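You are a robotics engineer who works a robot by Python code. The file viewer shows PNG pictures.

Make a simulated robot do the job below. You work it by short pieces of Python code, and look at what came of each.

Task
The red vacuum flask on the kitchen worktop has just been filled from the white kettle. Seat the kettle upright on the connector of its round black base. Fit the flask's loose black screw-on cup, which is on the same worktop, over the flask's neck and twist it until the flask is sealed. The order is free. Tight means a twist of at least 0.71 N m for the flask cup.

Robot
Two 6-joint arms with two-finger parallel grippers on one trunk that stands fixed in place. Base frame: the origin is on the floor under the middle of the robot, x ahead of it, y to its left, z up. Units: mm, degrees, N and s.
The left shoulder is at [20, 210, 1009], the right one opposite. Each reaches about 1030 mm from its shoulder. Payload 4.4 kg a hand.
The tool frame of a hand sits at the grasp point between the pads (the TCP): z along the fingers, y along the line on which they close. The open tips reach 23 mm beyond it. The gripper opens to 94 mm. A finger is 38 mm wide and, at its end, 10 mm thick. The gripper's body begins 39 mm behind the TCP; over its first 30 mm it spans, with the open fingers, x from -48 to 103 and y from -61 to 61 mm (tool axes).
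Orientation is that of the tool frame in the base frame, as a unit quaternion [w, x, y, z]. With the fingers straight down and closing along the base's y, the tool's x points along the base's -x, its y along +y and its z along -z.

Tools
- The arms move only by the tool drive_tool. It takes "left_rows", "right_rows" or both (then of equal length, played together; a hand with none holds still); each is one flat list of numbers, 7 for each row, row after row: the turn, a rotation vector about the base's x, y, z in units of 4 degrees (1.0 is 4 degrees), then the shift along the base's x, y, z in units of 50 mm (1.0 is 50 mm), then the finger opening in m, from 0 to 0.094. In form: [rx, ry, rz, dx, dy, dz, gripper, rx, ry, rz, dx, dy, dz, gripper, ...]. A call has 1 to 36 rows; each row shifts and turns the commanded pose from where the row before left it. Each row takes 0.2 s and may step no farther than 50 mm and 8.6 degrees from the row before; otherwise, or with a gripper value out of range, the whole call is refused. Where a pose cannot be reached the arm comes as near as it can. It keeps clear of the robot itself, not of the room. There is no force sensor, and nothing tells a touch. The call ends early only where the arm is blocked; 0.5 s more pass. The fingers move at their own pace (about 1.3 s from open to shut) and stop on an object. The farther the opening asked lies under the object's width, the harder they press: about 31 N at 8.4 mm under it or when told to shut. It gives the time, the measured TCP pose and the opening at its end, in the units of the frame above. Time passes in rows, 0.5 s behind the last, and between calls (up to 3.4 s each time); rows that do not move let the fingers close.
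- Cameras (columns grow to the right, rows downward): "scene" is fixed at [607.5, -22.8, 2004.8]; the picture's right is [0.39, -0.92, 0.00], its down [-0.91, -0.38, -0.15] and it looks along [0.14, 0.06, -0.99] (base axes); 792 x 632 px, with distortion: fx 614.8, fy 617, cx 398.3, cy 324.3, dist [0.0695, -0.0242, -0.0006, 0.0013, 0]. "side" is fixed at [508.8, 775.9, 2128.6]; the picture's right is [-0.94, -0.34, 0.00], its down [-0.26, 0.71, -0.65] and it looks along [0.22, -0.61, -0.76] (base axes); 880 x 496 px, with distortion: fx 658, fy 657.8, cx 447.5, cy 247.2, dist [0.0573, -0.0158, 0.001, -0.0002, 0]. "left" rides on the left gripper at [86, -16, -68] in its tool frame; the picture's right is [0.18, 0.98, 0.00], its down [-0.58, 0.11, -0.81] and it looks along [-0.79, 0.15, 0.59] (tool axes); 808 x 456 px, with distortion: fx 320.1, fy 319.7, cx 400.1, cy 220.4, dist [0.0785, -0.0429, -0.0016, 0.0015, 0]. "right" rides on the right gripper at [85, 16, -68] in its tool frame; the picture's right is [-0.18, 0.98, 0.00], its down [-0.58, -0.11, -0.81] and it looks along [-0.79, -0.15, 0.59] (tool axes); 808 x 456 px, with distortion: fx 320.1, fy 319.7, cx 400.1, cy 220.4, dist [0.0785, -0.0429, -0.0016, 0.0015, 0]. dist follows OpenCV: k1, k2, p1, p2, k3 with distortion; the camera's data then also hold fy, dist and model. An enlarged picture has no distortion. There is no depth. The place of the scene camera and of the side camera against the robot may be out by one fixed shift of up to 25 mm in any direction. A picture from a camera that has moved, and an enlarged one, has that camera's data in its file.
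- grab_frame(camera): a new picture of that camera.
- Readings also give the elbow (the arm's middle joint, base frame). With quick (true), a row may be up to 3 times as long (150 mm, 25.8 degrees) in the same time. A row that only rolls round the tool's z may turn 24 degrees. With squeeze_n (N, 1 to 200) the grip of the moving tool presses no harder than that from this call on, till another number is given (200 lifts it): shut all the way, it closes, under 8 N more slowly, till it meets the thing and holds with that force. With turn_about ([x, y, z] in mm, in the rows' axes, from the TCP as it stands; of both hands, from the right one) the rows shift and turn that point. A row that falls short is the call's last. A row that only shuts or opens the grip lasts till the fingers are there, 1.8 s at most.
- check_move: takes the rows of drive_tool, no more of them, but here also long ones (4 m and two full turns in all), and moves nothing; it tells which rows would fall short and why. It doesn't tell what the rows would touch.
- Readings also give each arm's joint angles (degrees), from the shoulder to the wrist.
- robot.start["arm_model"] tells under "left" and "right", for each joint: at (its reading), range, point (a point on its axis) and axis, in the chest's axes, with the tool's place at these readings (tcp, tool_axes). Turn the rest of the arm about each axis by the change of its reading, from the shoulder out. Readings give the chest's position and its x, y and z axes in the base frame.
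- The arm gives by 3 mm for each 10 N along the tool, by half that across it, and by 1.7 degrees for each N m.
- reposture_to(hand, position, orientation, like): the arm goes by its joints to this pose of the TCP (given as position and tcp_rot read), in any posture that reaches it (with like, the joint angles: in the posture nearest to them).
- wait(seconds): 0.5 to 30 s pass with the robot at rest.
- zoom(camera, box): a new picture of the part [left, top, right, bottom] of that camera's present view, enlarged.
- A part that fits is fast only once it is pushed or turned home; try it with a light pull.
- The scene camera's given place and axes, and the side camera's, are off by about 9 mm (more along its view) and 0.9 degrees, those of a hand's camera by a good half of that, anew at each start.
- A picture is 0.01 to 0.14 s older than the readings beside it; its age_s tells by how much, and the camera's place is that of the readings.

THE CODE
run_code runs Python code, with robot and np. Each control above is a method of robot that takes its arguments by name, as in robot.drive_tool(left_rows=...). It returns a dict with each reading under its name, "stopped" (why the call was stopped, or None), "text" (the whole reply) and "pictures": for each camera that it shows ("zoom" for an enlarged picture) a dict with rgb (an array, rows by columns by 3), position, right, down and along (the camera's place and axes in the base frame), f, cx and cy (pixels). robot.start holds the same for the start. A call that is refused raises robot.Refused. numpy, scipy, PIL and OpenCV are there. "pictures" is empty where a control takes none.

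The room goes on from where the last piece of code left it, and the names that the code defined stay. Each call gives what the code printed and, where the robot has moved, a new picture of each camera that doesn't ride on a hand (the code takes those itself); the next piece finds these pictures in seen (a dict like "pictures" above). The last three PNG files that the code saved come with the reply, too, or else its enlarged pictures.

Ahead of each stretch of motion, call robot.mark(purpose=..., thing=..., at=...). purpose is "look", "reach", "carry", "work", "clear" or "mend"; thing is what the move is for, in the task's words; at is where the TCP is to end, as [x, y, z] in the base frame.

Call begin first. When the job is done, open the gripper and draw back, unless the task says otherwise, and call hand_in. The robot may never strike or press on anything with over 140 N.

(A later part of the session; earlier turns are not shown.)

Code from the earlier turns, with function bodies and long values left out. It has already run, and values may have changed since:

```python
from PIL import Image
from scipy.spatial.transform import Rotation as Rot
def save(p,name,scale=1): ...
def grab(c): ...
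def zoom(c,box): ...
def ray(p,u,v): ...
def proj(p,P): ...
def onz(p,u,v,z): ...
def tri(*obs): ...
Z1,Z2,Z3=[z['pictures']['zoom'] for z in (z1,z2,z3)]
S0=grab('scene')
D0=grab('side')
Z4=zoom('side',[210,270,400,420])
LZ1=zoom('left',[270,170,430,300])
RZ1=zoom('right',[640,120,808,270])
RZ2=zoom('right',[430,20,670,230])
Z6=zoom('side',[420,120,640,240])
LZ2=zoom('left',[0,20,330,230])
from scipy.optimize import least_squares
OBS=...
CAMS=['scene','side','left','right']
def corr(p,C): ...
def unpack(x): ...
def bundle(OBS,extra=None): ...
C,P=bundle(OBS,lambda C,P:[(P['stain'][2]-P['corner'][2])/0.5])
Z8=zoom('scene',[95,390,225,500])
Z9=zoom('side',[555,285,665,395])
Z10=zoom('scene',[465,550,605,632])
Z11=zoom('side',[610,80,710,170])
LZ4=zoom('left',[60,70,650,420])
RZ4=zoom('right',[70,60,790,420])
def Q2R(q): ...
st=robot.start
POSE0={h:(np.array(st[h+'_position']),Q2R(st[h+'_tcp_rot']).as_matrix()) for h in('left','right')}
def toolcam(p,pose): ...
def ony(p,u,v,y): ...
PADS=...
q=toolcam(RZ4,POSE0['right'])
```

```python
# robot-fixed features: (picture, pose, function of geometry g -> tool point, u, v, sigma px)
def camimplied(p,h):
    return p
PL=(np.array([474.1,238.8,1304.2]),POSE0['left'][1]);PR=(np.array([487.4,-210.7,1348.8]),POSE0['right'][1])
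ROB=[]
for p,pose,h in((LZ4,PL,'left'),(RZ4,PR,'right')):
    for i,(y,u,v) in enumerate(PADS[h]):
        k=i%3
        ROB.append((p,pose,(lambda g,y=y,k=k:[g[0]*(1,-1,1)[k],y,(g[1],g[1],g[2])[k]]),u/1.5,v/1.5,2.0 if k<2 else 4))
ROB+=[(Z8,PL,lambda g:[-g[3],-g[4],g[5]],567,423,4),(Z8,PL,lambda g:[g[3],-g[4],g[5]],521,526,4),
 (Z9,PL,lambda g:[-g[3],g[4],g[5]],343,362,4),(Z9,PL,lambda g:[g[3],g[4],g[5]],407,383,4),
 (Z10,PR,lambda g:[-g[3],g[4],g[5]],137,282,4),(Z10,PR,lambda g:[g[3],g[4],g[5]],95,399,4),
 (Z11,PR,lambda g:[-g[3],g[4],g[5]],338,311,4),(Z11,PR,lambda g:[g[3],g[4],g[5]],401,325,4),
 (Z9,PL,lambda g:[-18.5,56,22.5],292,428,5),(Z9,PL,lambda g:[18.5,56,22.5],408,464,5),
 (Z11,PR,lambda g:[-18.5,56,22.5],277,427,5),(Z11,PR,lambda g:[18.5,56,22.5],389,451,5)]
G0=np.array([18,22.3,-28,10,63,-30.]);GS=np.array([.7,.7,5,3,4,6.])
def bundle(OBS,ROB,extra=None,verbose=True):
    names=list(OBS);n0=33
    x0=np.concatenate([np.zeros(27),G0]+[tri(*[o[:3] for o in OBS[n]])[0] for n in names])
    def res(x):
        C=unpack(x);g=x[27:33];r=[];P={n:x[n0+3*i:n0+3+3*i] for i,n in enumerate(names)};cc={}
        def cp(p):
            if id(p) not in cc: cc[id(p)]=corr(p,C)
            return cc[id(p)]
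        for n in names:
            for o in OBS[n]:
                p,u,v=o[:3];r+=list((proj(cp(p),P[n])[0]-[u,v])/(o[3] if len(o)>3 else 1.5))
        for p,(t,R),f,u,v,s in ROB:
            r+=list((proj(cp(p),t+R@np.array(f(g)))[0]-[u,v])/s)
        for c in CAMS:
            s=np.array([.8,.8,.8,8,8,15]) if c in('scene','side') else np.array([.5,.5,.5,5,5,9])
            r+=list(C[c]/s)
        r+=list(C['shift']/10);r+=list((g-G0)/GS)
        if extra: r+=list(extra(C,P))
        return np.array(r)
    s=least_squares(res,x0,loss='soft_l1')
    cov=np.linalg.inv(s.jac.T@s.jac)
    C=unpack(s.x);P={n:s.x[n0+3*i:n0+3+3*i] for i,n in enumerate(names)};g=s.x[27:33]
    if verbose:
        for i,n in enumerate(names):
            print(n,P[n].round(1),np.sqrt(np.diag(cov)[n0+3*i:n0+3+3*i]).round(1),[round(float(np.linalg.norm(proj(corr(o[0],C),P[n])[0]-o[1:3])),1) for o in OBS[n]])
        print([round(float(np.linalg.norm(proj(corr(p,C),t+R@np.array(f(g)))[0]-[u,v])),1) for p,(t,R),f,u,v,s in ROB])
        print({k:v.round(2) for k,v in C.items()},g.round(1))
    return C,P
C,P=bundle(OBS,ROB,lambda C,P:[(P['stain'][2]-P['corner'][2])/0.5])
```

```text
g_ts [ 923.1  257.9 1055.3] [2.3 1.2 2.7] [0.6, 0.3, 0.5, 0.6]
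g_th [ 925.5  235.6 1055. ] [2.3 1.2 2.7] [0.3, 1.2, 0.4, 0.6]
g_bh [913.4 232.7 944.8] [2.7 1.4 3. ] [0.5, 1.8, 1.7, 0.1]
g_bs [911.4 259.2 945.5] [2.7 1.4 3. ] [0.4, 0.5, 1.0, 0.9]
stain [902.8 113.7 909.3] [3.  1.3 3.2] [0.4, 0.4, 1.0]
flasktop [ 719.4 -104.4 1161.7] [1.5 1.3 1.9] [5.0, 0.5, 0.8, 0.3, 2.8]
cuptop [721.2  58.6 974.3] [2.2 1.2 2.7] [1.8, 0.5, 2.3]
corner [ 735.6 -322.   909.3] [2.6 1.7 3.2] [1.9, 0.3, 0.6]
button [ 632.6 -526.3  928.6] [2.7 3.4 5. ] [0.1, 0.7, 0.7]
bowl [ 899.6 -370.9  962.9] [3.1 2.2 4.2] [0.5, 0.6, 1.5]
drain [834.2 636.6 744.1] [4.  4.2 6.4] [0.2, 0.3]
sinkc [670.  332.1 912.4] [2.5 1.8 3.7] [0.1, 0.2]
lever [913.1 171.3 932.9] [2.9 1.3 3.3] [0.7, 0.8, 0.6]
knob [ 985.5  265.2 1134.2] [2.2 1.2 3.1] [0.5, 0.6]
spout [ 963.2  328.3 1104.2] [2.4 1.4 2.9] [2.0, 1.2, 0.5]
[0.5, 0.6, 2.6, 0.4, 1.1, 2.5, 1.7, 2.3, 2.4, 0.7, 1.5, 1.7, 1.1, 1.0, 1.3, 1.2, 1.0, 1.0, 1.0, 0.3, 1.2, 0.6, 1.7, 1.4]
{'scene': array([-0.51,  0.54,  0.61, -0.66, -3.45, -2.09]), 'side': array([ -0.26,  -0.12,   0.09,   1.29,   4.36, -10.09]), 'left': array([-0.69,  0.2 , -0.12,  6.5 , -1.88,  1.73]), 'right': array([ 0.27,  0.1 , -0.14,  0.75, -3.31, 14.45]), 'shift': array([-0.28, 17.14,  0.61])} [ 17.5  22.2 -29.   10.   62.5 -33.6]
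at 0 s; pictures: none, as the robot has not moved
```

```python
from PIL import ImageDraw
def circ(c,r,n=90):
    a=np.linspace(0,2*np.pi,n);return np.array(c)+r*np.stack([np.cos(a),np.sin(a),0*a],1)
def overlay(p,curves,name,scale=1.5,CC=None):
    q=corr(p,CC or C);im=Image.fromarray(p['rgb']);im=im.resize((int(im.width*scale),int(im.height*scale)),Image.LANCZOS);d=ImageDraw.Draw(im)
    for cv in curves:
        cv=np.atleast_2d(cv)
        ok=((cv-q['position'])@q['along'])>5
        for u,v in (proj(q,cv[ok])+.5)*scale-.5: d.point([(u,v)],fill=(0,255,0));d.point([(u+1,v)],fill=(0,255,0))
    if name: im.save(name)
    return im
def fitcirc(obs,z=None,c0=None):
    def res(x):
        zz=x[3] if z is None else z
        return [np.linalg.norm(onz(corr(p,C),u,v,zz)[:2]-x[:2])-x[2] for p,u,v in obs]+([0] if z is None else [x[3]-z])
    s=least_squares(res,c0);return s.x.round(1),np.round(s.fun,1)
print('neck top',fitcirc([(Z2,453,478),(Z2,574,478),(Z2,513,417),(Z2,513,540),(Z6,284,366),(Z6,382,367),(Z6,332,332),(Z6,332,402),(RZ2,317,389),(RZ2,358,413),(RZ2,360,355),(LZ2,52,381),(LZ2,190,423)],c0=[719,-104,24,1161]))
print('flask foot',fitcirc([(Z3,480,262),(Z3,525,298),(Z3,571,268),(RZ2,232,125),(RZ2,295,73),(RZ2,255,89),(RZ2,332,88),(LZ2,325,71),(LZ2,385,92),(LZ2,427,145),(Z2,370,505),(Z2,390,562)],z=910,c0=[719,-104,38,910]))
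print('cup foot',fitcirc([(Z3,414,415),(Z3,461,456),(Z3,509,412),(RZ2,460,108),(RZ2,540,32),(RZ2,490,54),(LZ2,590,117),(LZ2,656,175),(Z2,165,464),(Z2,94,400),(Z2,232,398)],z=909.5,c0=[719,58,34,910]))
print('base rim',fitcirc([(Z2,346,218),(Z2,682,222),(Z2,514,58),(Z2,514,387),(Z3,235,215),(Z3,448,212),(Z3,342,136),(Z3,340,305),(RZ2,203,300),(RZ2,280,365),(LZ2,341,277)],c0=[875,-80,90,930]))
print('base inner',fitcirc([(Z2,366,226),(Z2,660,226),(Z2,514,80),(Z2,514,372),(Z3,248,222),(Z3,436,222),(Z3,342,150),(RZ2,216,298),(RZ2,285,352)],c0=[875,-80,80,920]))
print('kettle foot',fitcirc([(Z1,330,546),(Z1,250,520),(Z1,216,465),(Z1,476,440),(Z1,450,495),(Z4,480,470),(Z4,400,443),(Z4,560,446),(Z4,617,350),(LZ1,430,60),(LZ1,520,86),(LZ1,360,77),(RZ1,290,58),(RZ1,350,72)],z=910,c0=[990,250,80,910]))
print('kettle rim',fitcirc([(Z1,310,390),(Z1,250,372),(Z1,390,358),(Z1,428,280),(Z1,320,162),(Z1,390,190),(Z4,333,195),(Z4,548,175),(Z4,440,95),(Z4,520,240),(LZ1,410,357),(LZ1,340,372)],c0=[990,250,62,1100]))
```

```text
neck top (array([ 718.7, -102.3,   24.7, 1164.1]), array([ 0.2,  0.1,  0.2,  0.9, -0.2,  0.2,  0.3, -0.9,  0.1, -0.3, -0.1,
       -1.1,  0.7,  0. ]))
flask foot (array([ 720.7, -102.7,   37.6,  910. ]), array([-0.5, -0.7,  1.8,  0.6, -0.6, -0.7,  0.8, -1.4, -2.1,  0.4,  0.8,
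        1.5,  0. ]))
cup foot (array([722.2,  58.1,  37. , 909.5]), array([-0. , -0.2,  1.1,  0.2, -0.3, -0.1, -1.1, -0. ,  0.1,  0.5, -0.3,
        0. ]))
base rim (array([877. , -80.6,  90.3, 930.8]), array([-0.9, -0.1, -0.7, -0.9, -1. ,  0.4, -0.4,  1.6,  0.5,  1.7, -0.1,
        0. ]))
base inner (array([876.2, -80.8,  79.2, 925.5]), array([-1. ,  0.5,  0.4,  0.8,  0.2,  0.5, -0.8, -0.9,  0.3,  0. ]))
kettle foot (array([990.5, 252. ,  78.3, 910. ]), array([-0.5,  4.8,  3.7,  2.2,  0.2, -0.9, -2. ,  1. ,  0.8, -2. , -3.7,
       -2.5, -1.4,  0.4,  0. ]))
kettle rim (array([ 989.3,  253. ,   60.6, 1104.7]), array([ 0.7, -0.8, -0.7, -1.3,  0.8,  0.1, -1.4, -0.4,  2.5, -0. ,  2.2,
       -1.6,  0. ]))
at 0 s; pictures: none, as the robot has not moved
```

```python
KC=np.array([989.8,252.5,909.5])
print('hinge',tri((corr(Z1,C),434,283),(corr(Z4,C),461,90)))
for n in('spout','knob','lever'): d=P[n]-KC;print(n,np.degrees(np.arctan2(d[1],d[0])).round(1),np.hypot(*d[:2]).round(1),d[2].round(1))
def onplane(p,u,v,th,off=0):
    n=np.array([-np.sin(np.radians(th)),np.cos(np.radians(th)),0]);e=np.array([n[1],-n[0],0])
    o,d=ray(corr(p,C),u,v);X=o+d*((KC-o)@n+off)/(d@n);return np.array([(X-KC)@e,X[2]-KC[2]]).round(1)
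for th in(-70,-71.5,-73):
    print(th)
    print(' Z1',[onplane(Z1,u,v,th).tolist() for u,v in[(445,302),(490,303),(540,318),(551,350),(553,385),(540,408),(500,412),(470,412)]])
    print(' LZ1',[onplane(LZ1,u,v,th).tolist() for u,v in[(312,380),(265,383),(228,368),(229,310),(238,245),(255,210),(290,196),(316,191)]])
th=-71.5
print('bar edges Z1',[onplane(Z1,u,v,th).tolist() for u,v in[(529,350),(574,350),(532,385),(574,385),(470,279),(470,327),(490,392),(490,431)]])
print('bar edges LZ1',[onplane(LZ1,u,v,th).tolist() for u,v in[(209,310),(249,310),(219,250),(256,250),(316,300),(316,250),(314,365)]])
Z12=zoom('side',[270,270,350,330]);Z12['cam']='side';Z13=zoom('scene',[350,105,440,190]);Z13['cam']='scene'
def br(p,g=0.6): return (255*(p['rgb']/255.)**g).astype(np.uint8)
save(br(Z12),'a.png');save(br(Z13),'b.png')
Z14=zoom('side',[380,225,480,310]);Z14['cam']='side';save(br(Z14,.5),'c.png')
```

```text
hinge (array([1006.9,  192.7, 1109.3]), [0.1, 0.1])
spout 109.3 80.4 194.7
knob 108.6 13.4 224.7
lever -133.4 111.7 23.4
-70
 Z1 [[66.5, 169.8], [89.9, 170.6], [116.2, 155.3], [123.1, 116.5], [125.5, 70.0], [118.8, 36.4], [95.2, 28.2], [77.3, 26.5]]
 LZ1 [[67.1, 173.3], [96.1, 173.1], [121.4, 161.5], [128.4, 121.5], [131.4, 73.7], [124.5, 47.2], [101.7, 38.5], [84.1, 36.4]]
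-71.5
 Z1 [[66.7, 173.4], [90.0, 175.5], [116.2, 161.8], [123.0, 123.6], [125.4, 77.6], [118.8, 43.8], [95.3, 34.2], [77.5, 31.4]]
 LZ1 [[66.4, 174.2], [95.0, 174.3], [119.8, 163.1], [126.7, 123.4], [129.6, 75.9], [122.8, 49.5], [100.4, 40.4], [83.1, 38.0]]
-73
 Z1 [[66.9, 177.1], [90.2, 180.4], [116.3, 168.2], [123.1, 130.7], [125.4, 85.2], [118.8, 51.2], [95.5, 40.2], [77.8, 36.3]]
 LZ1 [[65.7, 175.1], [93.9, 175.6], [118.3, 164.7], [125.0, 125.3], [127.9, 78.2], [121.3, 51.8], [99.3, 42.3], [82.2, 39.6]]
bar edges Z1 [[111.1, 121.9], [135.5, 125.5], [113.5, 75.8], [137.3, 79.4], [80.1, 200.8], [79.2, 145.8], [89.5, 62.3], [89.3, 4.2]]
bar edges LZ1 [[139.8, 122.5], [113.6, 124.4], [141.8, 78.7], [116.7, 80.8], [71.5, 120.5], [76.6, 84.1], [66.5, 164.6]]
at 0 s; pictures: a.png, b.png, c.png
```

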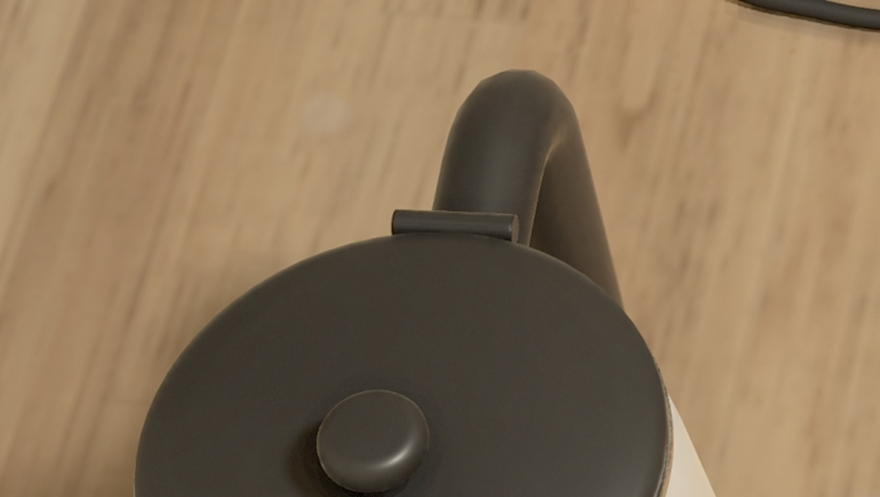

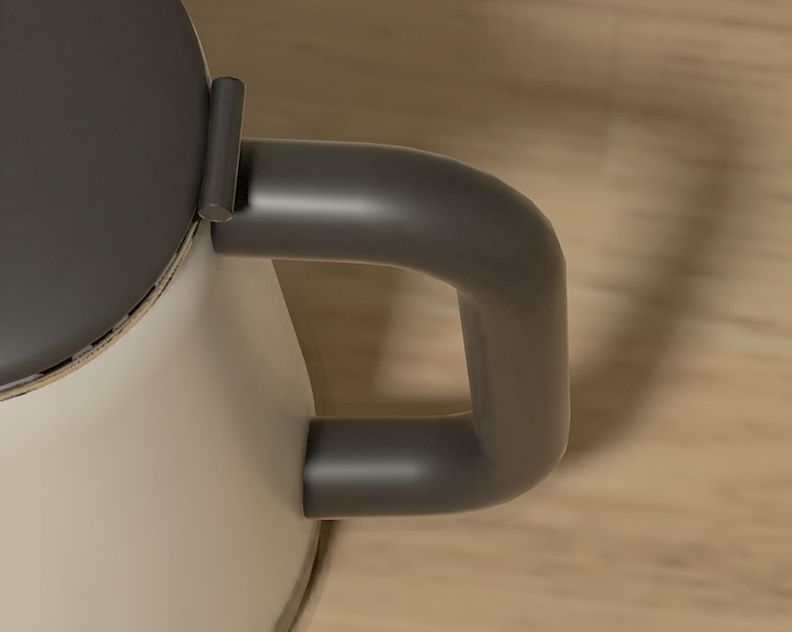

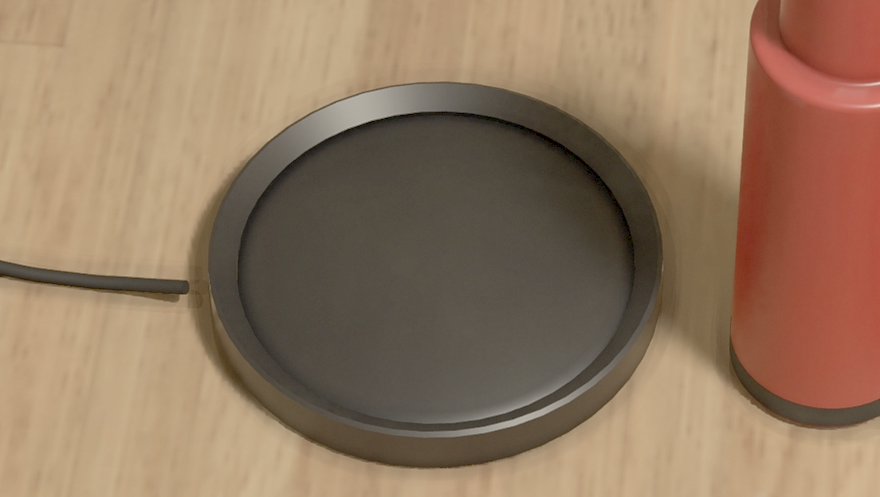

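```python
AM=robot.start['arm_model'];CH=np.array([0.3,0.2,1008.9])
def fk(h,q,full=False):
    m=AM[h];R=np.eye(3);t=np.zeros(3);pts=[]
    for i in range(7):
        p=np.array(m['point'][i]);a=np.array(m['axis'][i]);pts.append(R@p+t+CH)
        if i==2: continue
        Ri=Rot.from_rotvec(a/np.linalg.norm(a)*np.radians(q[i]-m['at'][i])).as_matrix()
        t=t+R@(p-Ri@p);R=R@Ri
    T=R@np.array(m['tcp'])+t+CH;RT=R@np.array(m['tool_axes']).T
    return (T,RT,pts) if full else (T,RT)
IDX=[0,1,3,4,5,6]
def ik(h,T,RT,q0,lim=True):
    rg=np.array(AM[h]['range'])[IDX]
    def mk(x): q=np.zeros(7);q[IDX]=x;return q
    def res(x):
        t,R=fk(h,mk(x));return np.concatenate([t-T,200*Rot.from_matrix(R@RT.T).as_rotvec()])
    x0=np.clip(np.array(q0,float)[IDX],rg[:,0]+.01,rg[:,1]-.01)
    s=least_squares(res,x0,bounds=(rg[:,0],rg[:,1]))
    return mk(s.x),np.linalg.norm(s.fun)
def ori(yaw,pitch,roll=0):
    # fingers along yaw, pitched down; roll 0 = camera below (pitch 90: as at the start), 180 = camera on top
    base=np.array([[0,0,1],[0,1,0],[-1,0,0.]])
    return Rot.from_euler('ZY',[yaw,pitch],degrees=True).as_matrix()@base@Rot.from_euler('z',roll,degrees=True).as_matrix()
print(ori(0,90).round(2))
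for e in(2,5,10,15,20,30):
    q=np.array(AM['left']['at']);q[3]=e;print(e,np.linalg.norm(fk('left',q,True)[2][5]-[20,210,1009]).round(1))
def allik(h,T,RT):
    out=[]
    for q4 in(-140,-70,0,70,140):
      for q5 in(-60,60):
        for q6 in(-120,0,120):
            q,e=ik(h,T,RT,[0,40,0,50,q4,q5,q6])
            if e<1 and not any(np.abs(q-o).max()<2 for o in out): out.append(q)
    return [o.round(0).tolist() for o in out]
for yaw in(0,10,18):
  for pitch in(0,15):
    for roll in(0,180):
        R=ori(yaw,pitch,roll);print(yaw,pitch,roll,allik('left',np.array([1028.3,134.1,1035])-8*R[:,2],R))
```

```text
[[-1.  0.  0.]
 [ 0.  1.  0.]
 [-0.  0. -1.]]
2 842.5
5 844.6
10 846.9
15 847.6
20 846.7
30 840.2
0 0 0 [[-9.0, 76.0, 0.0, 26.0, 39.0, -15.0, -58.0]]
0 0 180 [[-9.0, 76.0, 0.0, 26.0, 39.0, -15.0, 122.0]]
0 15 0 [[-3.0, 72.0, 0.0, 41.0, -137.0, 12.0, 119.0], [-3.0, 76.0, 0.0, 18.0, 142.0, -13.0, -161.0]]
0 15 180 [[-3.0, 72.0, 0.0, 41.0, -137.0, 12.0, -61.0], [-3.0, 76.0, 0.0, 18.0, 142.0, -13.0, 19.0]]
10 0 0 [[-10.0, 79.0, 0.0, 17.0, 64.0, -21.0, -83.0], [-3.0, 76.0, 0.0, 38.0, -154.0, 30.0, 137.0]]
10 0 180 [[-3.0, 76.0, 0.0, 38.0, -154.0, 30.0, -43.0], [-10.0, 79.0, 0.0, 17.0, 64.0, -21.0, 97.0]]
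10 15 0 [[-6.0, 74.0, 0.0, 40.0, -120.0, 24.0, 106.0], [-6.0, 83.0, 0.0, 2.0, 128.0, -25.0, -147.0]]
10 15 180 [[-6.0, 74.0, 0.0, 40.0, -120.0, 24.0, -74.0], [-6.0, 83.0, 0.0, 2.0, 128.0, -25.0, 33.0]]
18 0 0 [[-5.0, 79.0, 0.0, 34.0, -141.0, 37.0, 125.0], [-7.0, 95.0, 0.0, 2.0, -118.0, 27.0, 99.0]]
18 0 180 [[-5.0, 79.0, 0.0, 34.0, -141.0, 37.0, -55.0], [-7.0, 95.0, 0.0, 2.0, -118.0, 27.0, -81.0]]
18 15 0 [[-9.0, 78.0, 0.0, 32.0, -109.0, 32.0, 97.0]]
18 15 180 [[-9.0, 78.0, 0.0, 32.0, -109.0, 32.0, -83.0], [-10.0, 89.0, 0.0, 10.0, -88.0, 32.0, -106.0]]
at 0 s; pictures: none, as the robot has not moved
```

```python
B=np.array([876.5,-80.7,922.]);F=np.array([719.5,-102.5,909.5])
def segd(a,b,c,d,n=15):
    s=np.linspace(0,1,n)[:,None];A=a+(b-a)*s;v=d-c
    t=np.clip(((A-c)@v)/(v@v),0,1)[:,None];return np.linalg.norm(A-(c+v*t),axis=1).min()
def caps(h,q,op=94):
    T,R,p=fk(h,q,True)
    m=AM[h];a=np.array(m['axis'][4]);
    # wrist knuckle on the forearm's axis
    q2=np.array(q,float).copy();P5=p[5]
    q2[4]+=180;P5b=fk(h,q2,True)[2][5];W=(P5+P5b)/2
    tl=lambda *v:T+R@np.array(v,float)
    y=op/2+8
    return {'upper':(p[2],p[3],50),'elb':(p[3],p[4],50),'fore':(p[4],W,40),'knuckle':(W,P5+(P5-W)*.3,48),'wrist':(P5,tl(0,0,-95),44),
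     'bodyA':(tl(0,-22,-65),tl(0,22,-65),36),'cam':(tl(30,0,-100),tl(88,0,-72),22),
     'f1':(tl(0,y,-32),tl(0,y,15),10),'f2':(tl(0,-y,-32),tl(0,-y,15),10)}
def clear(h,q,op,obst):
    cs=caps(h,q,op);out={}
    for n,(c,d,r) in obst.items():
        out[n]=min((round(segd(a,b,c,d)-rr-r),k) for k,(a,b,rr) in cs.items())
    out['table']=min((round(min([x[2] for x in(a,b) if x[0]>600]+[2000])-rr-910),k) for k,(a,b,rr) in cs.items())
    return out
FL={'flask':(F,F+[0,0,240],38)}
def dirv(a): return np.array([np.cos(np.radians(a)),np.sin(np.radians(a)),0])
for beta in(90,100):
 for psi in(-140,-130,-120,-110,-20,-10,0,10,20):
  for pitch in(0,25):
    R=ori(psi,pitch,180);bar=B+124.5*dirv(psi+beta+180)+[0,0,125]
    for q in allik('left',bar-5*R[:,2],R):
        print(beta,psi,pitch,q,clear('left',q,50,FL))
```

```text
90 -120 0 [-3.0, 76.0, 0.0, 39.0, -119.0, -107.0, -113.0] {'flask': (46, 'f1'), 'table': (22, 'knuckle')}
90 -120 25 [-4.0, 72.0, 0.0, 34.0, -140.0, -101.0, -112.0] {'flask': (54, 'f1'), 'table': (111, 'knuckle')}
90 -120 25 [-5.0, 87.0, 0.0, 2.0, -136.0, -114.0, -99.0] {'flask': (42, 'f1'), 'table': (91, 'elb')}
90 -110 0 [-4.0, 67.0, 0.0, 60.0, -115.0, -92.0, -123.0] {'flask': (17, 'f1'), 'table': (27, 'knuckle')}
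90 -110 0 [-8.0, 70.0, 0.0, 35.0, 68.0, 98.0, 79.0] {'flask': (17, 'f1'), 'table': (61, 'knuckle')}
90 -110 25 [-5.0, 63.0, 0.0, 55.0, -137.0, -84.0, -114.0] {'flask': (26, 'f1'), 'table': (110, 'knuckle')}
90 -110 25 [-13.0, 66.0, 0.0, 36.0, 45.0, 91.0, 83.0] {'flask': (12, 'f1'), 'table': (115, 'f2')}
90 -20 0 [-33.0, 65.0, 0.0, 68.0, 23.0, -38.0, 144.0] {'flask': (-30, 'knuckle'), 'table': (77, 'knuckle')}
90 -20 25 [-25.0, 61.0, 0.0, 74.0, -136.0, 20.0, -56.0] {'flask': (-43, 'knuckle'), 'table': (116, 'knuckle')}
90 -20 25 [-28.0, 63.0, 0.0, 54.0, 107.0, -16.0, 59.0] {'flask': (-55, 'knuckle'), 'table': (119, 'f1')}
90 -10 0 [-25.0, 69.0, 0.0, 69.0, -159.0, 46.0, -34.0] {'flask': (-44, 'knuckle'), 'table': (45, 'knuckle')}
90 -10 0 [-34.0, 70.0, 0.0, 56.0, 40.0, -39.0, 128.0] {'flask': (-11, 'knuckle'), 'table': (69, 'knuckle')}
90 -10 25 [-28.0, 65.0, 0.0, 68.0, -117.0, 28.0, -68.0] {'flask': (-28, 'knuckle'), 'table': (112, 'knuckle')}
90 -10 25 [-29.0, 68.0, 0.0, 44.0, 106.0, -27.0, 64.0] {'flask': (-35, 'knuckle'), 'table': (118, 'f1')}
90 0 0 [-27.0, 74.0, 0.0, 60.0, -144.0, 50.0, -45.0] {'flask': (-23, 'knuckle'), 'table': (39, 'knuckle')}
90 0 0 [-34.0, 75.0, 0.0, 42.0, 56.0, -42.0, 113.0] {'flask': (14, 'knuckle'), 'table': (74, 'knuckle')}
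90 0 25 [-31.0, 71.0, 0.0, 58.0, -103.0, 37.0, -78.0] {'flask': (12, 'knuckle'), 'table': (104, 'knuckle')}
90 0 25 [-30.0, 75.0, 0.0, 30.0, 109.0, -38.0, 62.0] {'flask': (-22, 'fore'), 'table': (116, 'f1')}
90 10 0 [-28.0, 81.0, 0.0, 47.0, -131.0, 54.0, -57.0] {'flask': (-4, 'fore'), 'table': (24, 'knuckle')}
90 10 0 [-33.0, 84.0, 0.0, 21.0, 70.0, -46.0, 95.0] {'flask': (28, 'fore'), 'table': (71, 'knuckle')}
90 10 25 [-33.0, 81.0, 0.0, 37.0, -88.0, 47.0, -91.0] {'flask': (41, 'fore'), 'table': (104, 'knuckle')}
100 -120 0 [-4.0, 74.0, 0.0, 45.0, -119.0, -104.0, -116.0] {'flask': (28, 'f1'), 'table': (19, 'knuckle')}
100 -120 0 [-8.0, 79.0, 0.0, 14.0, 70.0, 111.0, 90.0] {'flask': (29, 'f1'), 'table': (65, 'knuckle')}
100 -120 25 [-6.0, 70.0, 0.0, 40.0, -140.0, -98.0, -113.0] {'flask': (25, 'f1'), 'table': (111, 'knuckle')}
100 -120 25 [-13.0, 75.0, 0.0, 16.0, 45.0, 108.0, 86.0] {'flask': (25, 'f1'), 'table': (116, 'f2')}
100 -110 0 [-5.0, 67.0, 0.0, 61.0, -114.0, -90.0, -124.0] {'flask': (2, 'f1'), 'table': (26, 'knuckle')}
100 -110 0 [-9.0, 69.0, 0.0, 36.0, 69.0, 96.0, 78.0] {'flask': (3, 'f1'), 'table': (73, 'knuckle')}
100 -110 25 [-7.0, 63.0, 0.0, 57.0, -136.0, -82.0, -114.0] {'flask': (-3, 'f1'), 'table': (108, 'knuckle')}
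100 -110 25 [-14.0, 65.0, 0.0, 37.0, 45.0, 89.0, 83.0] {'flask': (1, 'f1'), 'table': (127, 'f1')}
100 -20 0 [-32.0, 68.0, 0.0, 61.0, 24.0, -34.0, 143.0] {'flask': (-51, 'knuckle'), 'table': (73, 'knuckle')}
100 -20 25 [-26.0, 64.0, 0.0, 69.0, -130.0, 18.0, -63.0] {'flask': (-48, 'knuckle'), 'table': (111, 'knuckle')}
100 -20 25 [-26.0, 66.0, 0.0, 47.0, 118.0, -16.0, 48.0] {'flask': (-68, 'knuckle'), 'table': (125, 'f2')}
100 -10 0 [-24.0, 71.0, 0.0, 62.0, -158.0, 42.0, -35.0] {'flask': (-69, 'knuckle'), 'table': (54, 'knuckle')}
100 -10 0 [-33.0, 72.0, 0.0, 49.0, 43.0, -35.0, 124.0] {'flask': (-21, 'knuckle'), 'table': (77, 'knuckle')}
100 -10 25 [-28.0, 68.0, 0.0, 62.0, -111.0, 27.0, -75.0] {'flask': (-31, 'knuckle'), 'table': (108, 'knuckle')}
100 -10 25 [-28.0, 71.0, 0.0, 37.0, 114.0, -27.0, 54.0] {'flask': (-41, 'fore'), 'table': (123, 'f1')}
100 0 0 [-26.0, 77.0, 0.0, 54.0, -143.0, 47.0, -47.0] {'flask': (-31, 'fore'), 'table': (29, 'knuckle')}
100 0 0 [-33.0, 79.0, 0.0, 33.0, 59.0, -39.0, 107.0] {'flask': (15, 'knuckle'), 'table': (69, 'knuckle')}
100 0 25 [-30.0, 75.0, 0.0, 49.0, -97.0, 36.0, -86.0] {'flask': (1, 'fore'), 'table': (101, 'knuckle')}
100 0 25 [-29.0, 80.0, 0.0, 19.0, 117.0, -39.0, 52.0] {'flask': (-36, 'fore'), 'table': (118, 'f1')}
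100 10 0 [-28.0, 85.0, 0.0, 37.0, -128.0, 50.0, -62.0] {'flask': (-6, 'fore'), 'table': (29, 'knuckle')}
100 10 0 [-29.0, 101.0, 0.0, 2.0, -111.0, 42.0, -85.0] {'flask': (15, 'fore'), 'table': (25, 'knuckle')}
at 0 s; pictures: none, as the robot has not moved
```

```python
ZA=zoom('side',[440,190,550,365]);ZA['cam']='side'
ZB=zoom('side',[465,192,540,262]);ZB['cam']='side'
ZC=zoom('side',[440,300,510,362]);ZC['cam']='side'
CUP=np.array([722.,58.1,909.5])
ZBb=dict(ZB);ZBb['rgb']=br(ZB);ZCb=dict(ZC);ZCb['rgb']=br(ZC,.5)
overlay(ZBb,[circ([718.7,-102.3,1164],27.5),circ([719,-102.3,1112],27.5),circ([719,-102.3,1106],37.6)],'a.png')
overlay(ZCb,[circ(CUP,37),circ(CUP+[0,0,65],30),circ(CUP+[0,0,60],34.5)],'b.png')
R2b=dict(RZ2);R2b['rgb']=br(RZ2,.6)
overlay(R2b,[circ(CUP,37),circ(CUP+[0,0,60],34.5),circ([718.7,-102.3,1164],27.5),circ([719,-102.3,1112],27.5),circ([719,-102.3,1106],37.6),circ([720,-102.3,910],37.6)],'c.png')
```

```text
at 0 s; pictures: a.png, b.png, c.png
```

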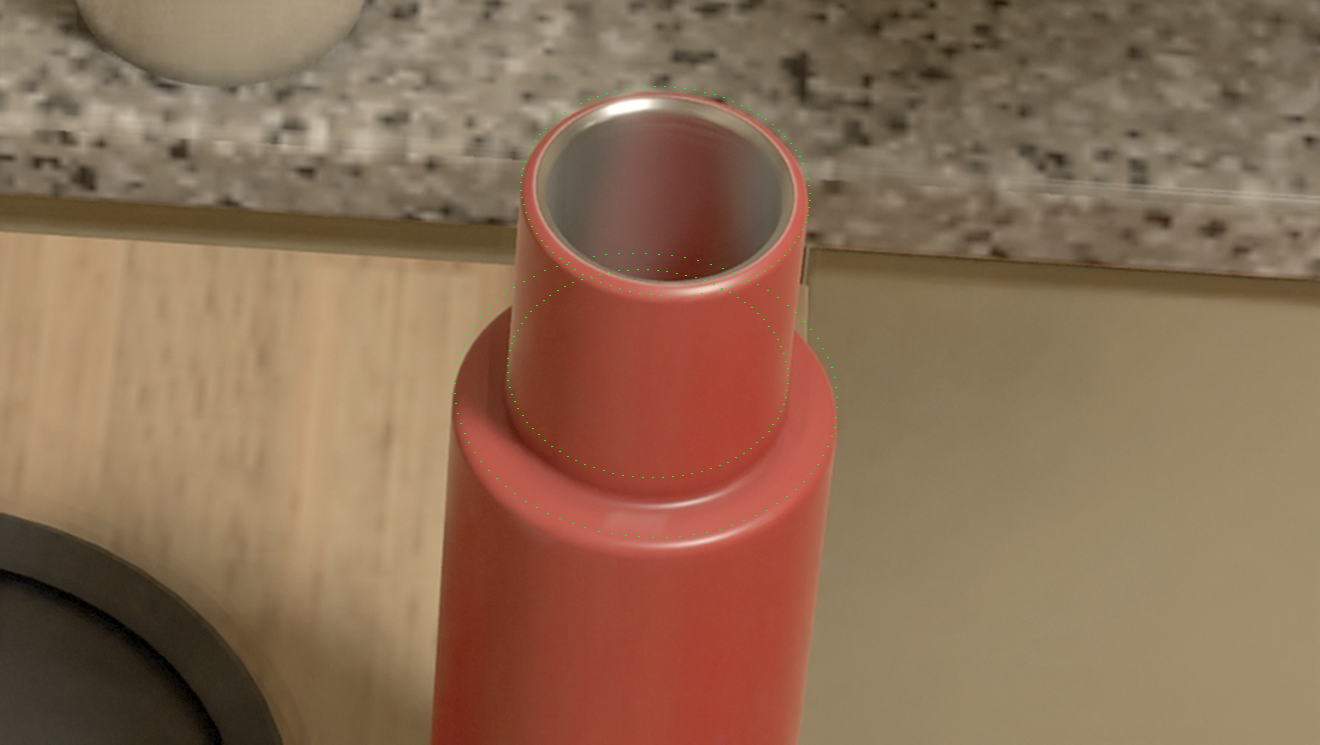

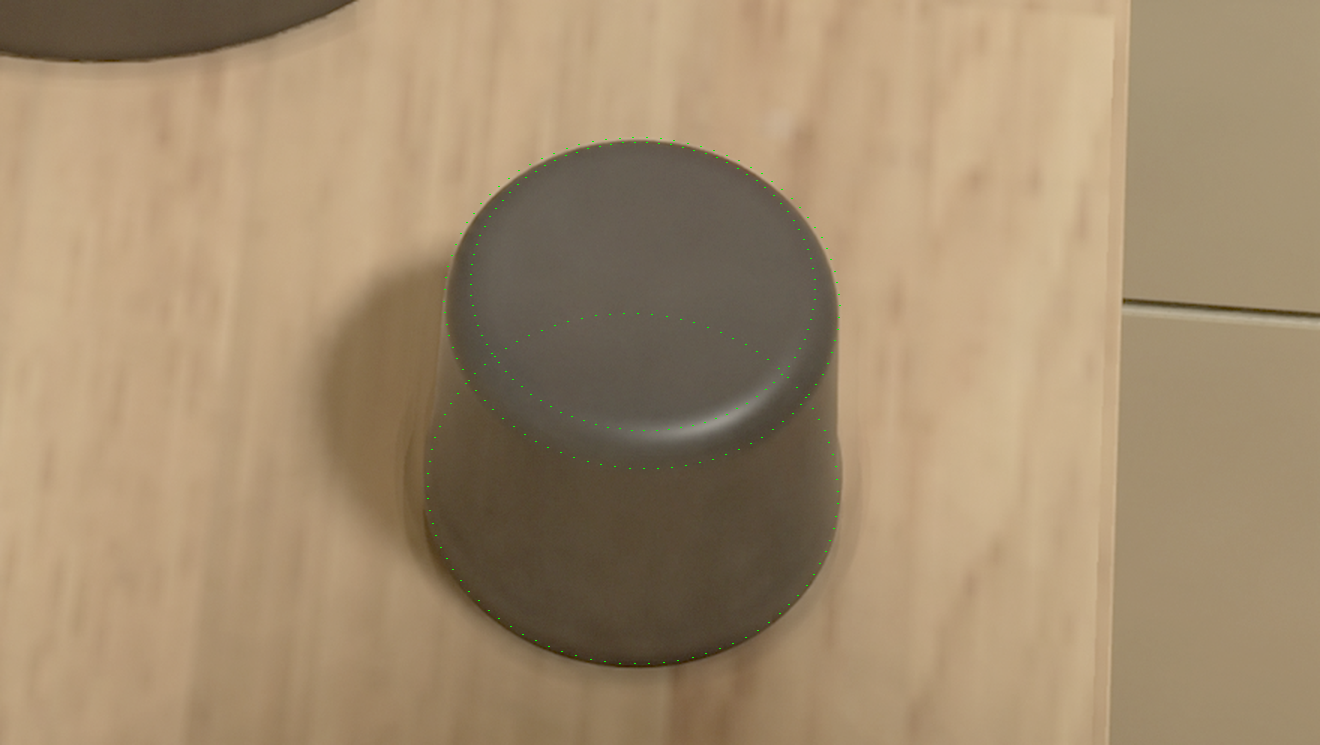

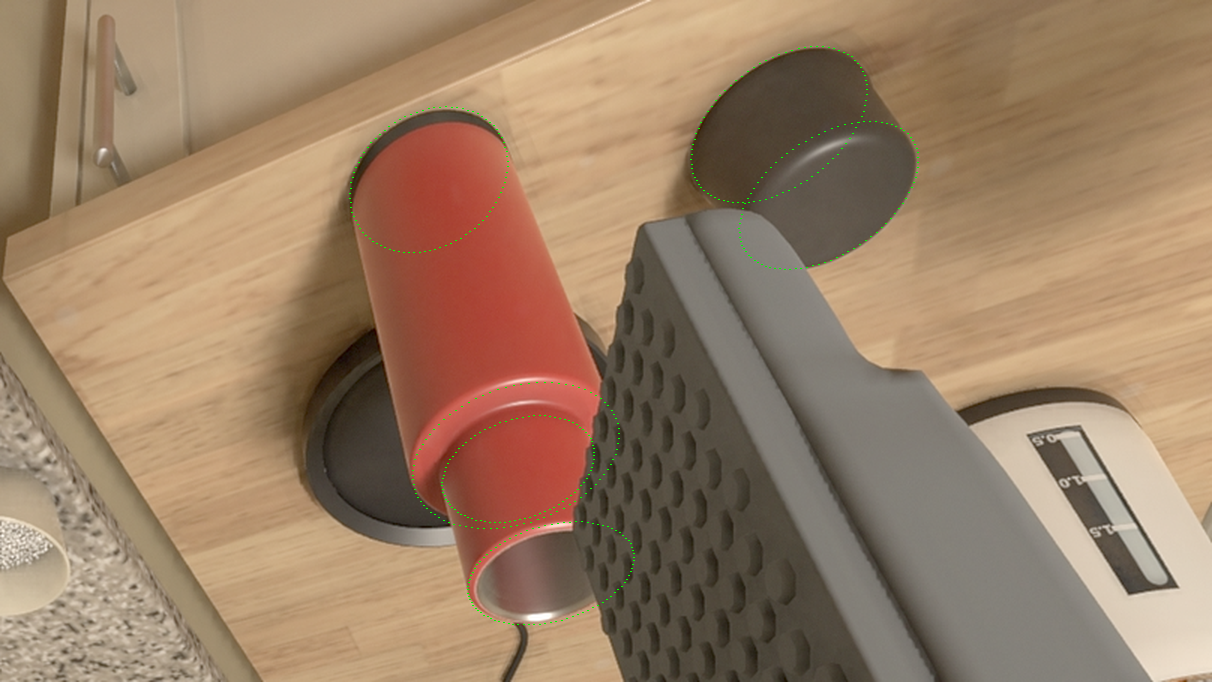

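```python
from scipy.interpolate import CubicSpline,PchipInterpolator
CMD={'left':[np.array([474.1,238.8,1304.2]),ori(0,90),94.],'right':[np.array([487.4,-210.7,1348.8]),ori(0,90),94.]}
EUL={'left':[0,90,0],'right':[0,90,0]}
QN={h:np.array(AM[h]['at']) for h in CMD}
def ease(n,a=0.25):
    t=(np.arange(n)+.5)/n;v=np.minimum(1,np.minimum(t,1-t)/a) if a>0 else np.ones(n)
    s=np.cumsum(v);return s/s[-1]
def path(way,n,ts=None,a=0.25):
    # way: rows of x,y,z,yaw,pitch,roll,opening; first = present
    W=np.array(way,float);ts=np.linspace(0,1,len(W)) if ts is None else ts
    X=PchipInterpolator(ts,W)(ease(n,a));return [(x[:3],ori(*x[3:6]),x[6],x[3:6]) for x in X]
def here(h): return list(CMD[h][0])+list(EUL[h])+[CMD[h][2]]
def torows(h,pt,start=None):
    t,R=(start or CMD[h])[:2];rows=[]
    for p in pt:
        rows+=list(np.degrees(Rot.from_matrix(p[1]@R.T).as_rotvec())/4)+list((p[0]-t)/50)+[float(np.clip(p[2],0,94))/1000];t,R=p[:2]
    return [float(x) for x in rows]
def sim(h,pt,q0=None,obst=FL,every=1,show=True,start=None):
    q=QN[h] if q0 is None else q0;qs=[]
    r=np.array(torows(h,pt,start)).reshape(-1,7)
    for i,p in enumerate(pt):
        qn,e=ik(h,p[0],p[1],q);dq=np.abs(qn-q).max();q=qn;qs.append(q)
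        if show and(i%every==0 or i==len(pt)-1 or e>.5):print(i,p[0].round(0),q.round(0)[IDX],'e%.1f dq%.0f'%(e,dq),clear(h,q,p[2],obst))
    if show:print('max step',(4*np.linalg.norm(r[:,:3],axis=1)).max().round(1),(50*np.linalg.norm(r[:,3:6],axis=1)).max().round(1))
    return qs
def armgap(ql,qr):
    a=caps('left',ql);b=caps('right',qr)
    return min((round(segd(x[0],x[1],y[0],y[1])-x[2]-y[2]),k,l) for k,x in a.items() for l,y in b.items())
LOG=[]
def status(r):
    global LAST
    LAST=r;LOG.append(r)
    for h in('left','right'):
        QN[h]=np.array(r[h+'_joint angles']);t=np.array(r[h+'_position']);R=Q2R(r[h+'_tcp_rot']).as_matrix()
        tf,Rf=fk(h,QN[h])
        print(h,t,'off',(t-CMD[h][0]).round(1),np.degrees(Rot.from_matrix(R@CMD[h][1].T).as_rotvec()).round(2),'fk off',(tf-CMD[h][0]).round(1),np.degrees(Rot.from_matrix(Rf@CMD[h][1].T).as_rotvec()).round(2),'open',r[h+'_opening'],QN[h][IDX])
    print('t',r['time'],'stopped',r['stopped'])
def go(left=None,right=None,**kw):
    a={}
    for h,pt in(('left',left),('right',right)):
        if pt: a[h+'_rows']=torows(h,pt)
    r=robot.drive_tool(**a,**kw)
    for h,pt in(('left',left),('right',right)):
        if pt:
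            CMD[h]=[pt[-1][0].copy(),pt[-1][1].copy(),pt[-1][2]];EUL[h]=list(pt[-1][3])
    status(r)
    if r['stopped']: print(r['text'])
    return r
# right hand: tool yaw over the flask for joint 6 near -160
for yaw in(150,170,180,190):
    print(yaw,ik('right',np.array([719,-102,1220.]),ori(yaw,90),[-10,20,0,70,-10,95,-140])[0].round(0),ik('right',np.array([722,58,960.]),ori(yaw,90),[-10,20,0,70,-10,95,-140])[0].round(0))
for yaw in(-60,-45,-30,-15,0):
    R=ori(yaw,0,180)
    for q in allik('left',np.array([719.5,-102.5,1020])-10*R[:,2],R):print(yaw,q,clear('left',q,94,FL))
```

```text
150 [ -24.   45.    0.   51.  -18.   92. -126.] [ -28.   60.    0.   68.  -20.   64. -112.]
170 [ -24.   45.    0.   51.  -18.   92. -146.] [ -28.   60.    0.   68.  -20.   64. -132.]
180 [ -24.   45.    0.   51.  -18.   92. -156.] [ -28.   60.    0.   68.  -20.   64. -142.]
190 [ -24.   45.    0.   51.  -18.   92. -166.] [ -28.   60.    0.   68.  -20.   64. -152.]
-60 [-18.0, 51.0, 0.0, 106.0, -49.0, -56.0, -172.0] {'flask': (-1, 'bodyA'), 'table': (65, 'knuckle')}
-60 [-11.0, 52.0, 0.0, 86.0, 112.0, 49.0, 29.0] {'flask': (2, 'bodyA'), 'table': (56, 'knuckle')}
-45 [-12.0, 51.0, 0.0, 95.0, 138.0, 49.0, 8.0] {'flask': (1, 'bodyA'), 'table': (70, 'wrist')}
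-30 [-28.0, 51.0, 0.0, 106.0, -0.0, -57.0, 163.0] {'flask': (2, 'bodyA'), 'table': (66, 'wrist')}
-30 [-15.0, 51.0, 0.0, 102.0, 163.0, 55.0, -10.0] {'flask': (-1, 'bodyA'), 'table': (75, 'wrist')}
-15 [-32.0, 53.0, 0.0, 101.0, 21.0, -61.0, 152.0] {'flask': (-2, 'bodyA'), 'table': (68, 'wrist')}
0 [-24.0, 55.0, 0.0, 107.0, -155.0, 74.0, -28.0] {'flask': (2, 'bodyA'), 'table': (68, 'wrist')}
0 [-35.0, 56.0, 0.0, 95.0, 39.0, -66.0, 142.0] {'flask': (1, 'bodyA'), 'table': (62, 'wrist')}
at 0 s; pictures: none, as the robot has not moved
```

```python
pR1=path([here('right'),[650,-10,1270,95,90,0,94],[716,56,1130,165,90,0,94],[722,58,1040,180,90,0,94]],30,ts=[0,.5,.85,1])
qR1=sim('right',pR1,every=3)
print([armgap(QN['left'],q) for q in qR1[::4]])
wl=[here('left'),[545,150,1200,28,48,-75,94],[590,0,1060,15,12,-150,94],[625,-110,1000,5,0,-180,94]]
pL1=path(wl,34,ts=[0,.38,.74,1])
qL1=sim('left',pL1,every=2)
```

```text
0 [ 489. -209. 1349.] [-28.  10.  85. -18.  95.  28.] e0.0 dq1 {'flask': (252, 'f1'), 'table': (1040, 'elb')}
3 [ 506. -186. 1347.] [-30.  13.  82. -17.  95.  21.] e0.0 dq3 {'flask': (241, 'f1'), 'table': (1040, 'elb')}
6 [ 543. -139. 1339.] [-31.  20.  76. -17.  95.   5.] e0.0 dq7 {'flask': (198, 'f2'), 'table': (1040, 'elb')}
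9 [ 588.  -82. 1318.] [-33.  28.  68. -17.  95. -19.] e0.0 dq8 {'flask': (129, 'f2'), 'table': (383, 'f2')}
12 [ 628.  -35. 1290.] [-34.  36.  61. -17.  94. -44.] e0.0 dq8 {'flask': (95, 'f2'), 'table': (355, 'f2')}
15 [6.610e+02 1.000e+00 1.258e+03] [-34.  43.  54. -17.  94. -70.] e0.0 dq9 {'flask': (102, 'f2'), 'table': (323, 'f1')}
18 [ 691.   34. 1210.] [-33.  49.  50. -17.  92. -99.] e0.0 dq10 {'flask': (80, 'f1'), 'table': (275, 'f1')}
21 [ 713.   54. 1149.] [ -32.   54.   51.  -17.   86. -124.] e0.0 dq7 {'flask': (60, 'f1'), 'table': (214, 'f1')}
24 [ 720.   57. 1087.] [ -31.   55.   57.  -17.   79. -138.] e0.0 dq3 {'flask': (57, 'f1'), 'table': (152, 'f1')}
27 [ 722.   58. 1048.] [ -30.   56.   61.  -18.   74. -143.] e0.0 dq1 {'flask': (58, 'f1'), 'table': (113, 'f1')}
29 [ 722.   58. 1040.] [ -30.   57.   62.  -18.   73. -143.] e0.0 dq0 {'flask': (58, 'f1'), 'table': (105, 'f1')}
max step 9.9 26.2
[(230, 'knuckle', 'knuckle'), (197, 'knuckle', 'knuckle'), (140, 'knuckle', 'knuckle'), (115, 'knuckle', 'knuckle'), (116, 'knuckle', 'fore'), (123, 'f2', 'fore'), (126, 'f2', 'fore'), (131, 'f2', 'fore')]
0 [ 475.  238. 1304.] [-25.   6.  94. -18.  88.  28.] e0.0 dq1 {'flask': (353, 'f2'), 'table': (1040, 'elb')}
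2 [ 479.  236. 1300.] [-25.   6.  96. -19.  85.  34.] e0.0 dq4 {'flask': (344, 'f2'), 'table': (1040, 'elb')}
4 [ 486.  230. 1291.] [-26.   6.  98. -22.  80.  47.] e0.0 dq8 {'flask': (327, 'f2'), 'table': (1040, 'elb')}
6 [ 498.  219. 1278.] [-27.   5. 103. -27.  72.  68.] e0.0 dq11 {'flask': (307, 'f2'), 'table': (1040, 'elb')}
8 [ 512.  203. 1258.] [-28.   6. 109. -37.  64.  98.] e0.0 dq16 {'flask': (287, 'f2'), 'table': (1040, 'elb')}
10 [ 526.  183. 1236.] [-30.   8. 115. -50.  58. 130.] e0.0 dq16 {'flask': (267, 'cam'), 'table': (1040, 'elb')}
12 [ 539.  161. 1212.] [-30.  10. 121. -65.  55. 162.] e0.0 dq16 {'flask': (217, 'cam'), 'table': (1040, 'elb')}
13 [ 545.  149. 1199.] [-30.  12. 122. -68.  55. 172.] e11.5 dq10 {'flask': (199, 'cam'), 'table': (1040, 'elb')}
14 [ 551.  136. 1186.] [-30.  14. 119. -65.  54. 172.] e43.6 dq3 {'flask': (185, 'cam'), 'table': (299, 'f2')}
15 [ 556.  122. 1170.] [-30.  15. 117. -61.  51. 172.] e76.1 dq4 {'flask': (173, 'cam'), 'table': (291, 'f2')}
16 [ 561.  106. 1154.] [-29.  16. 116. -57.  47. 172.] e107.7 dq4 {'flask': (162, 'cam'), 'table': (279, 'f2')}
17 [ 566.   90. 1137.] [-28.  17. 115. -53.  41. 172.] e137.0 dq6 {'flask': (154, 'cam'), 'table': (264, 'f2')}
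18 [ 571.   72. 1120.] [-26.  18. 115. -47.  32. 172.] e162.4 dq9 {'flask': (148, 'cam'), 'table': (245, 'f2')}
19 [ 575.   54. 1104.] [-24.  19. 116. -40.  20. 172.] e182.2 dq12 {'flask': (146, 'cam'), 'table': (222, 'f2')}
20 [ 580.   37. 1088.] [-22.  20. 119. -30.   5. 172.] e194.7 dq16 {'flask': (147, 'f1'), 'table': (193, 'f2')}
22 [ 589.    2. 1061.] [-38.  39. 113.  62. -69. 105.] e0.0 dq10 {'flask': (77, 'f1'), 'table': (111, 'f1')}
24 [ 600.  -31. 1040.] [-39.  45. 111.  57. -73. 121.] e0.0 dq7 {'flask': (52, 'f1'), 'table': (100, 'f1')}
26 [ 610.  -62. 1022.] [-40.  50. 109.  52. -76. 133.] e0.0 dq5 {'flask': (40, 'f1'), 'table': (91, 'f1')}
28 [ 617.  -86. 1010.] [-41.  53. 107.  50. -77. 140.] e0.0 dq3 {'flask': (40, 'f1'), 'table': (85, 'f1')}
30 [ 622. -101. 1004.] [-41.  55. 105.  48. -78. 144.] e0.0 dq2 {'flask': (45, 'f1'), 'table': (82, 'f1')}
32 [ 625. -109. 1000.] [-41.  56. 104.  47. -78. 145.] e0.0 dq1 {'flask': (48, 'f1'), 'table': (80, 'f1')}
33 [ 625. -110. 1000.] [-41.  56. 104.  47. -78. 145.] e0.0 dq0 {'flask': (48, 'f1'), 'table': (80, 'f1')}
max step 11.8 24.7
at 0 s; pictures: none, as the robot has not moved
```

```python
pR1=path([here('right'),[650,-10,1270,90,90,0,94],[716,56,1130,157,90,0,94],[722,58,1040,180,90,0,94]],32,ts=[0,.48,.84,1],a=.18)
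qR1=sim('right',pR1,every=8)
wl=[here('left'),[545,160,1200,25,48,75,94],[590,10,1065,14,14,145,94],[625,-110,1000,5,0,180,94]]
pL1=path(wl,36,ts=[0,.38,.74,1],a=.18)
qL1=sim('left',pL1,every=2)
print(robot.check_move(right_rows=torows('right',pR1))['text'])
print(robot.check_move(left_rows=torows('left',pL1))['text'])
```

```text
0 [ 489. -209. 1349.] [-28.  10.  85. -18.  95.  28.] e0.0 dq1 {'flask': (252, 'f1'), 'table': (1040, 'elb')}
8 [ 578.  -95. 1323.] [-33.  26.  70. -17.  95. -11.] e0.0 dq7 {'flask': (144, 'f2'), 'table': (388, 'f2')}
16 [ 664.    5. 1254.] [-34.  44.  54. -17.  94. -67.] e0.0 dq7 {'flask': (100, 'f2'), 'table': (319, 'f1')}
24 [ 716.   56. 1129.] [ -32.   54.   53.  -17.   84. -122.] e0.0 dq6 {'flask': (62, 'f1'), 'table': (194, 'f1')}
31 [ 722.   58. 1040.] [ -30.   57.   62.  -18.   73. -143.] e0.0 dq0 {'flask': (58, 'f1'), 'table': (105, 'f1')}
max step 7.4 24.0
0 [ 475.  239. 1304.] [-25.   6.  94. -18.  88.  27.] e0.0 dq0 {'flask': (353, 'f2'), 'table': (1040, 'elb')}
2 [ 479.  236. 1299.] [-25.   6.  96. -20.  85.  25.] e0.0 dq2 {'flask': (348, 'f2'), 'table': (1040, 'elb')}
4 [ 488.  231. 1289.] [-25.   5.  99. -23.  78.  23.] e0.0 dq3 {'flask': (337, 'f2'), 'table': (1040, 'elb')}
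6 [ 501.  220. 1273.] [-27.   5. 104. -29.  70.  22.] e0.0 dq4 {'flask': (319, 'f2'), 'table': (1040, 'elb')}
8 [ 514.  207. 1255.] [-28.   6. 110. -38.  62.  21.] e0.0 dq5 {'flask': (300, 'f2'), 'table': (1040, 'elb')}
10 [ 526.  191. 1236.] [-29.   7. 116. -50.  56.  22.] e0.0 dq6 {'flask': (282, 'f2'), 'table': (1040, 'elb')}
12 [ 537.  173. 1215.] [-29.   9. 121. -63.  53.  23.] e0.0 dq7 {'flask': (268, 'f2'), 'table': (1040, 'elb')}
14 [ 548.  155. 1194.] [-28.  11. 125. -77.  51.  24.] e0.0 dq7 {'flask': (255, 'bodyA'), 'table': (1040, 'elb')}
16 [ 557.  131. 1169.] [-28.  15. 129. -92.  52.  24.] e0.0 dq8 {'flask': (229, 'bodyA'), 'table': (283, 'f1')}
18 [ 565.  104. 1142.] [ -27.   19.  132. -106.   55.   23.] e0.0 dq7 {'flask': (189, 'f1'), 'table': (259, 'f1')}
20 [ 573.   73. 1115.] [ -27.   24.  133. -118.   60.   19.] e0.0 dq6 {'flask': (144, 'f1'), 'table': (231, 'f1')}
22 [ 581.   42. 1089.] [ -27.   30.  133. -127.   67.   14.] e0.0 dq4 {'flask': (106, 'f1'), 'table': (202, 'f1')}
24 [ 590.   11. 1066.] [ -27.   36.  132. -133.   73.    7.] e0.0 dq4 {'flask': (75, 'f1'), 'table': (173, 'f1')}
26 [ 598.  -19. 1047.] [ -28.   41.  129. -137.   78.   -1.] e0.0 dq4 {'flask': (52, 'f1'), 'table': (147, 'f1')}
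28 [ 608.  -50. 1029.] [ -28.   46.  126. -140.   82.   -9.] e0.0 dq4 {'flask': (39, 'f1'), 'table': (92, 'f2')}
30 [ 616.  -79. 1014.] [ -29.   51.  123. -143.   85.  -16.] e0.0 dq3 {'flask': (38, 'f1'), 'table': (86, 'f2')}
32 [ 622.  -99. 1005.] [ -29.   53.  120. -145.   86.  -21.] e0.0 dq2 {'flask': (44, 'f1'), 'table': (82, 'f2')}
34 [ 625. -109. 1001.] [ -30.   55.  119. -145.   87.  -23.] e0.0 dq1 {'flask': (48, 'f1'), 'table': (80, 'f2')}
35 [ 625. -110. 1000.] [ -30.   55.  119. -145.   87.  -24.] e0.0 dq0 {'flask': (48, 'f1'), 'table': (80, 'f1')}
max step 8.4 21.0
every row is in reach
every row is in reach
at 0 s; pictures: scene, side
```

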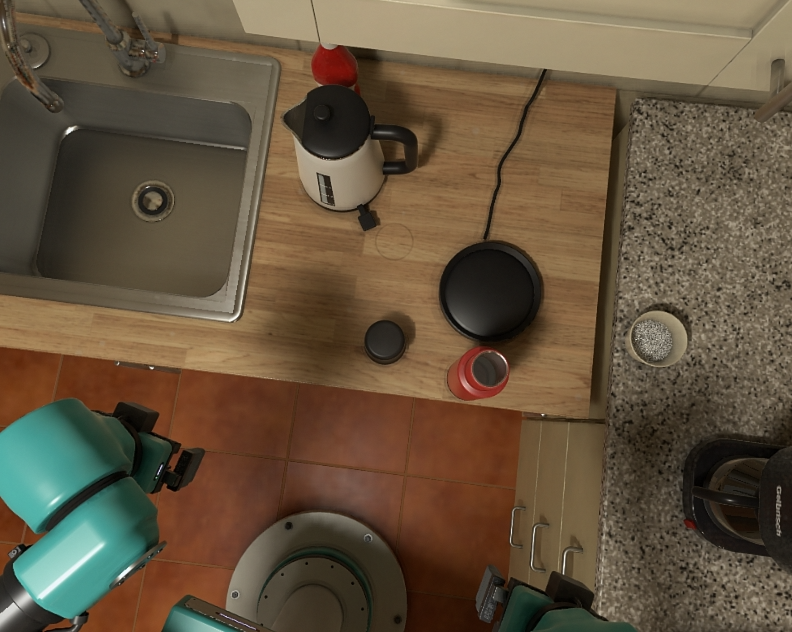

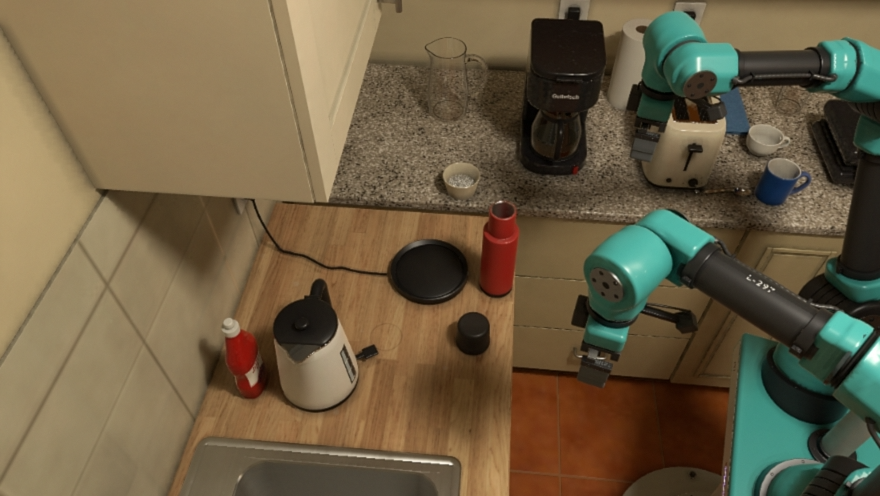

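```python
print('cabinet corner',tri((corr(S0,C),243,32),(corr(D0,C),327,201)))
robot.mark(purpose='reach',thing="the flask's black screw-on cup",at=[722,58,958])
r=go(right=pR1)
R1=grab('right');R1['cam']='right';R1b=dict(R1);R1b['rgb']=br(R1,.7)
overlay(R1b,[circ(CUP,37.5),circ(CUP+[0,0,60],34.5),circ([720,-102.3,910],37.6)],'a.png')
```

```text
cabinet corner (array([ 883.1,  256.9, 1476.1]), [1.3, 1.3])
left [ 473.2  239.9 1304.2] off [-0.9  1.1  0. ] [-0.11  0.   -0.  ] fk off [-0.1 -0.  -0.2] [ 0.05  0.   -0.02] open 94.2 [-24.7   6.4  94.3 -18.2  88.1  26.7]
right [ 722.5   58.2 1039.5] off [ 0.5  0.2 -0.5] [-0.23 -0.11  0.  ] fk off [ 0.7 -0.1  0.4] [-0.2  -0.13  0.12] open 94.0 [ -29.7   56.7   61.4  -18.4   73.  -143.3]
t 6.8 stopped None
at 7 s; pictures: scene, side, a.png
```

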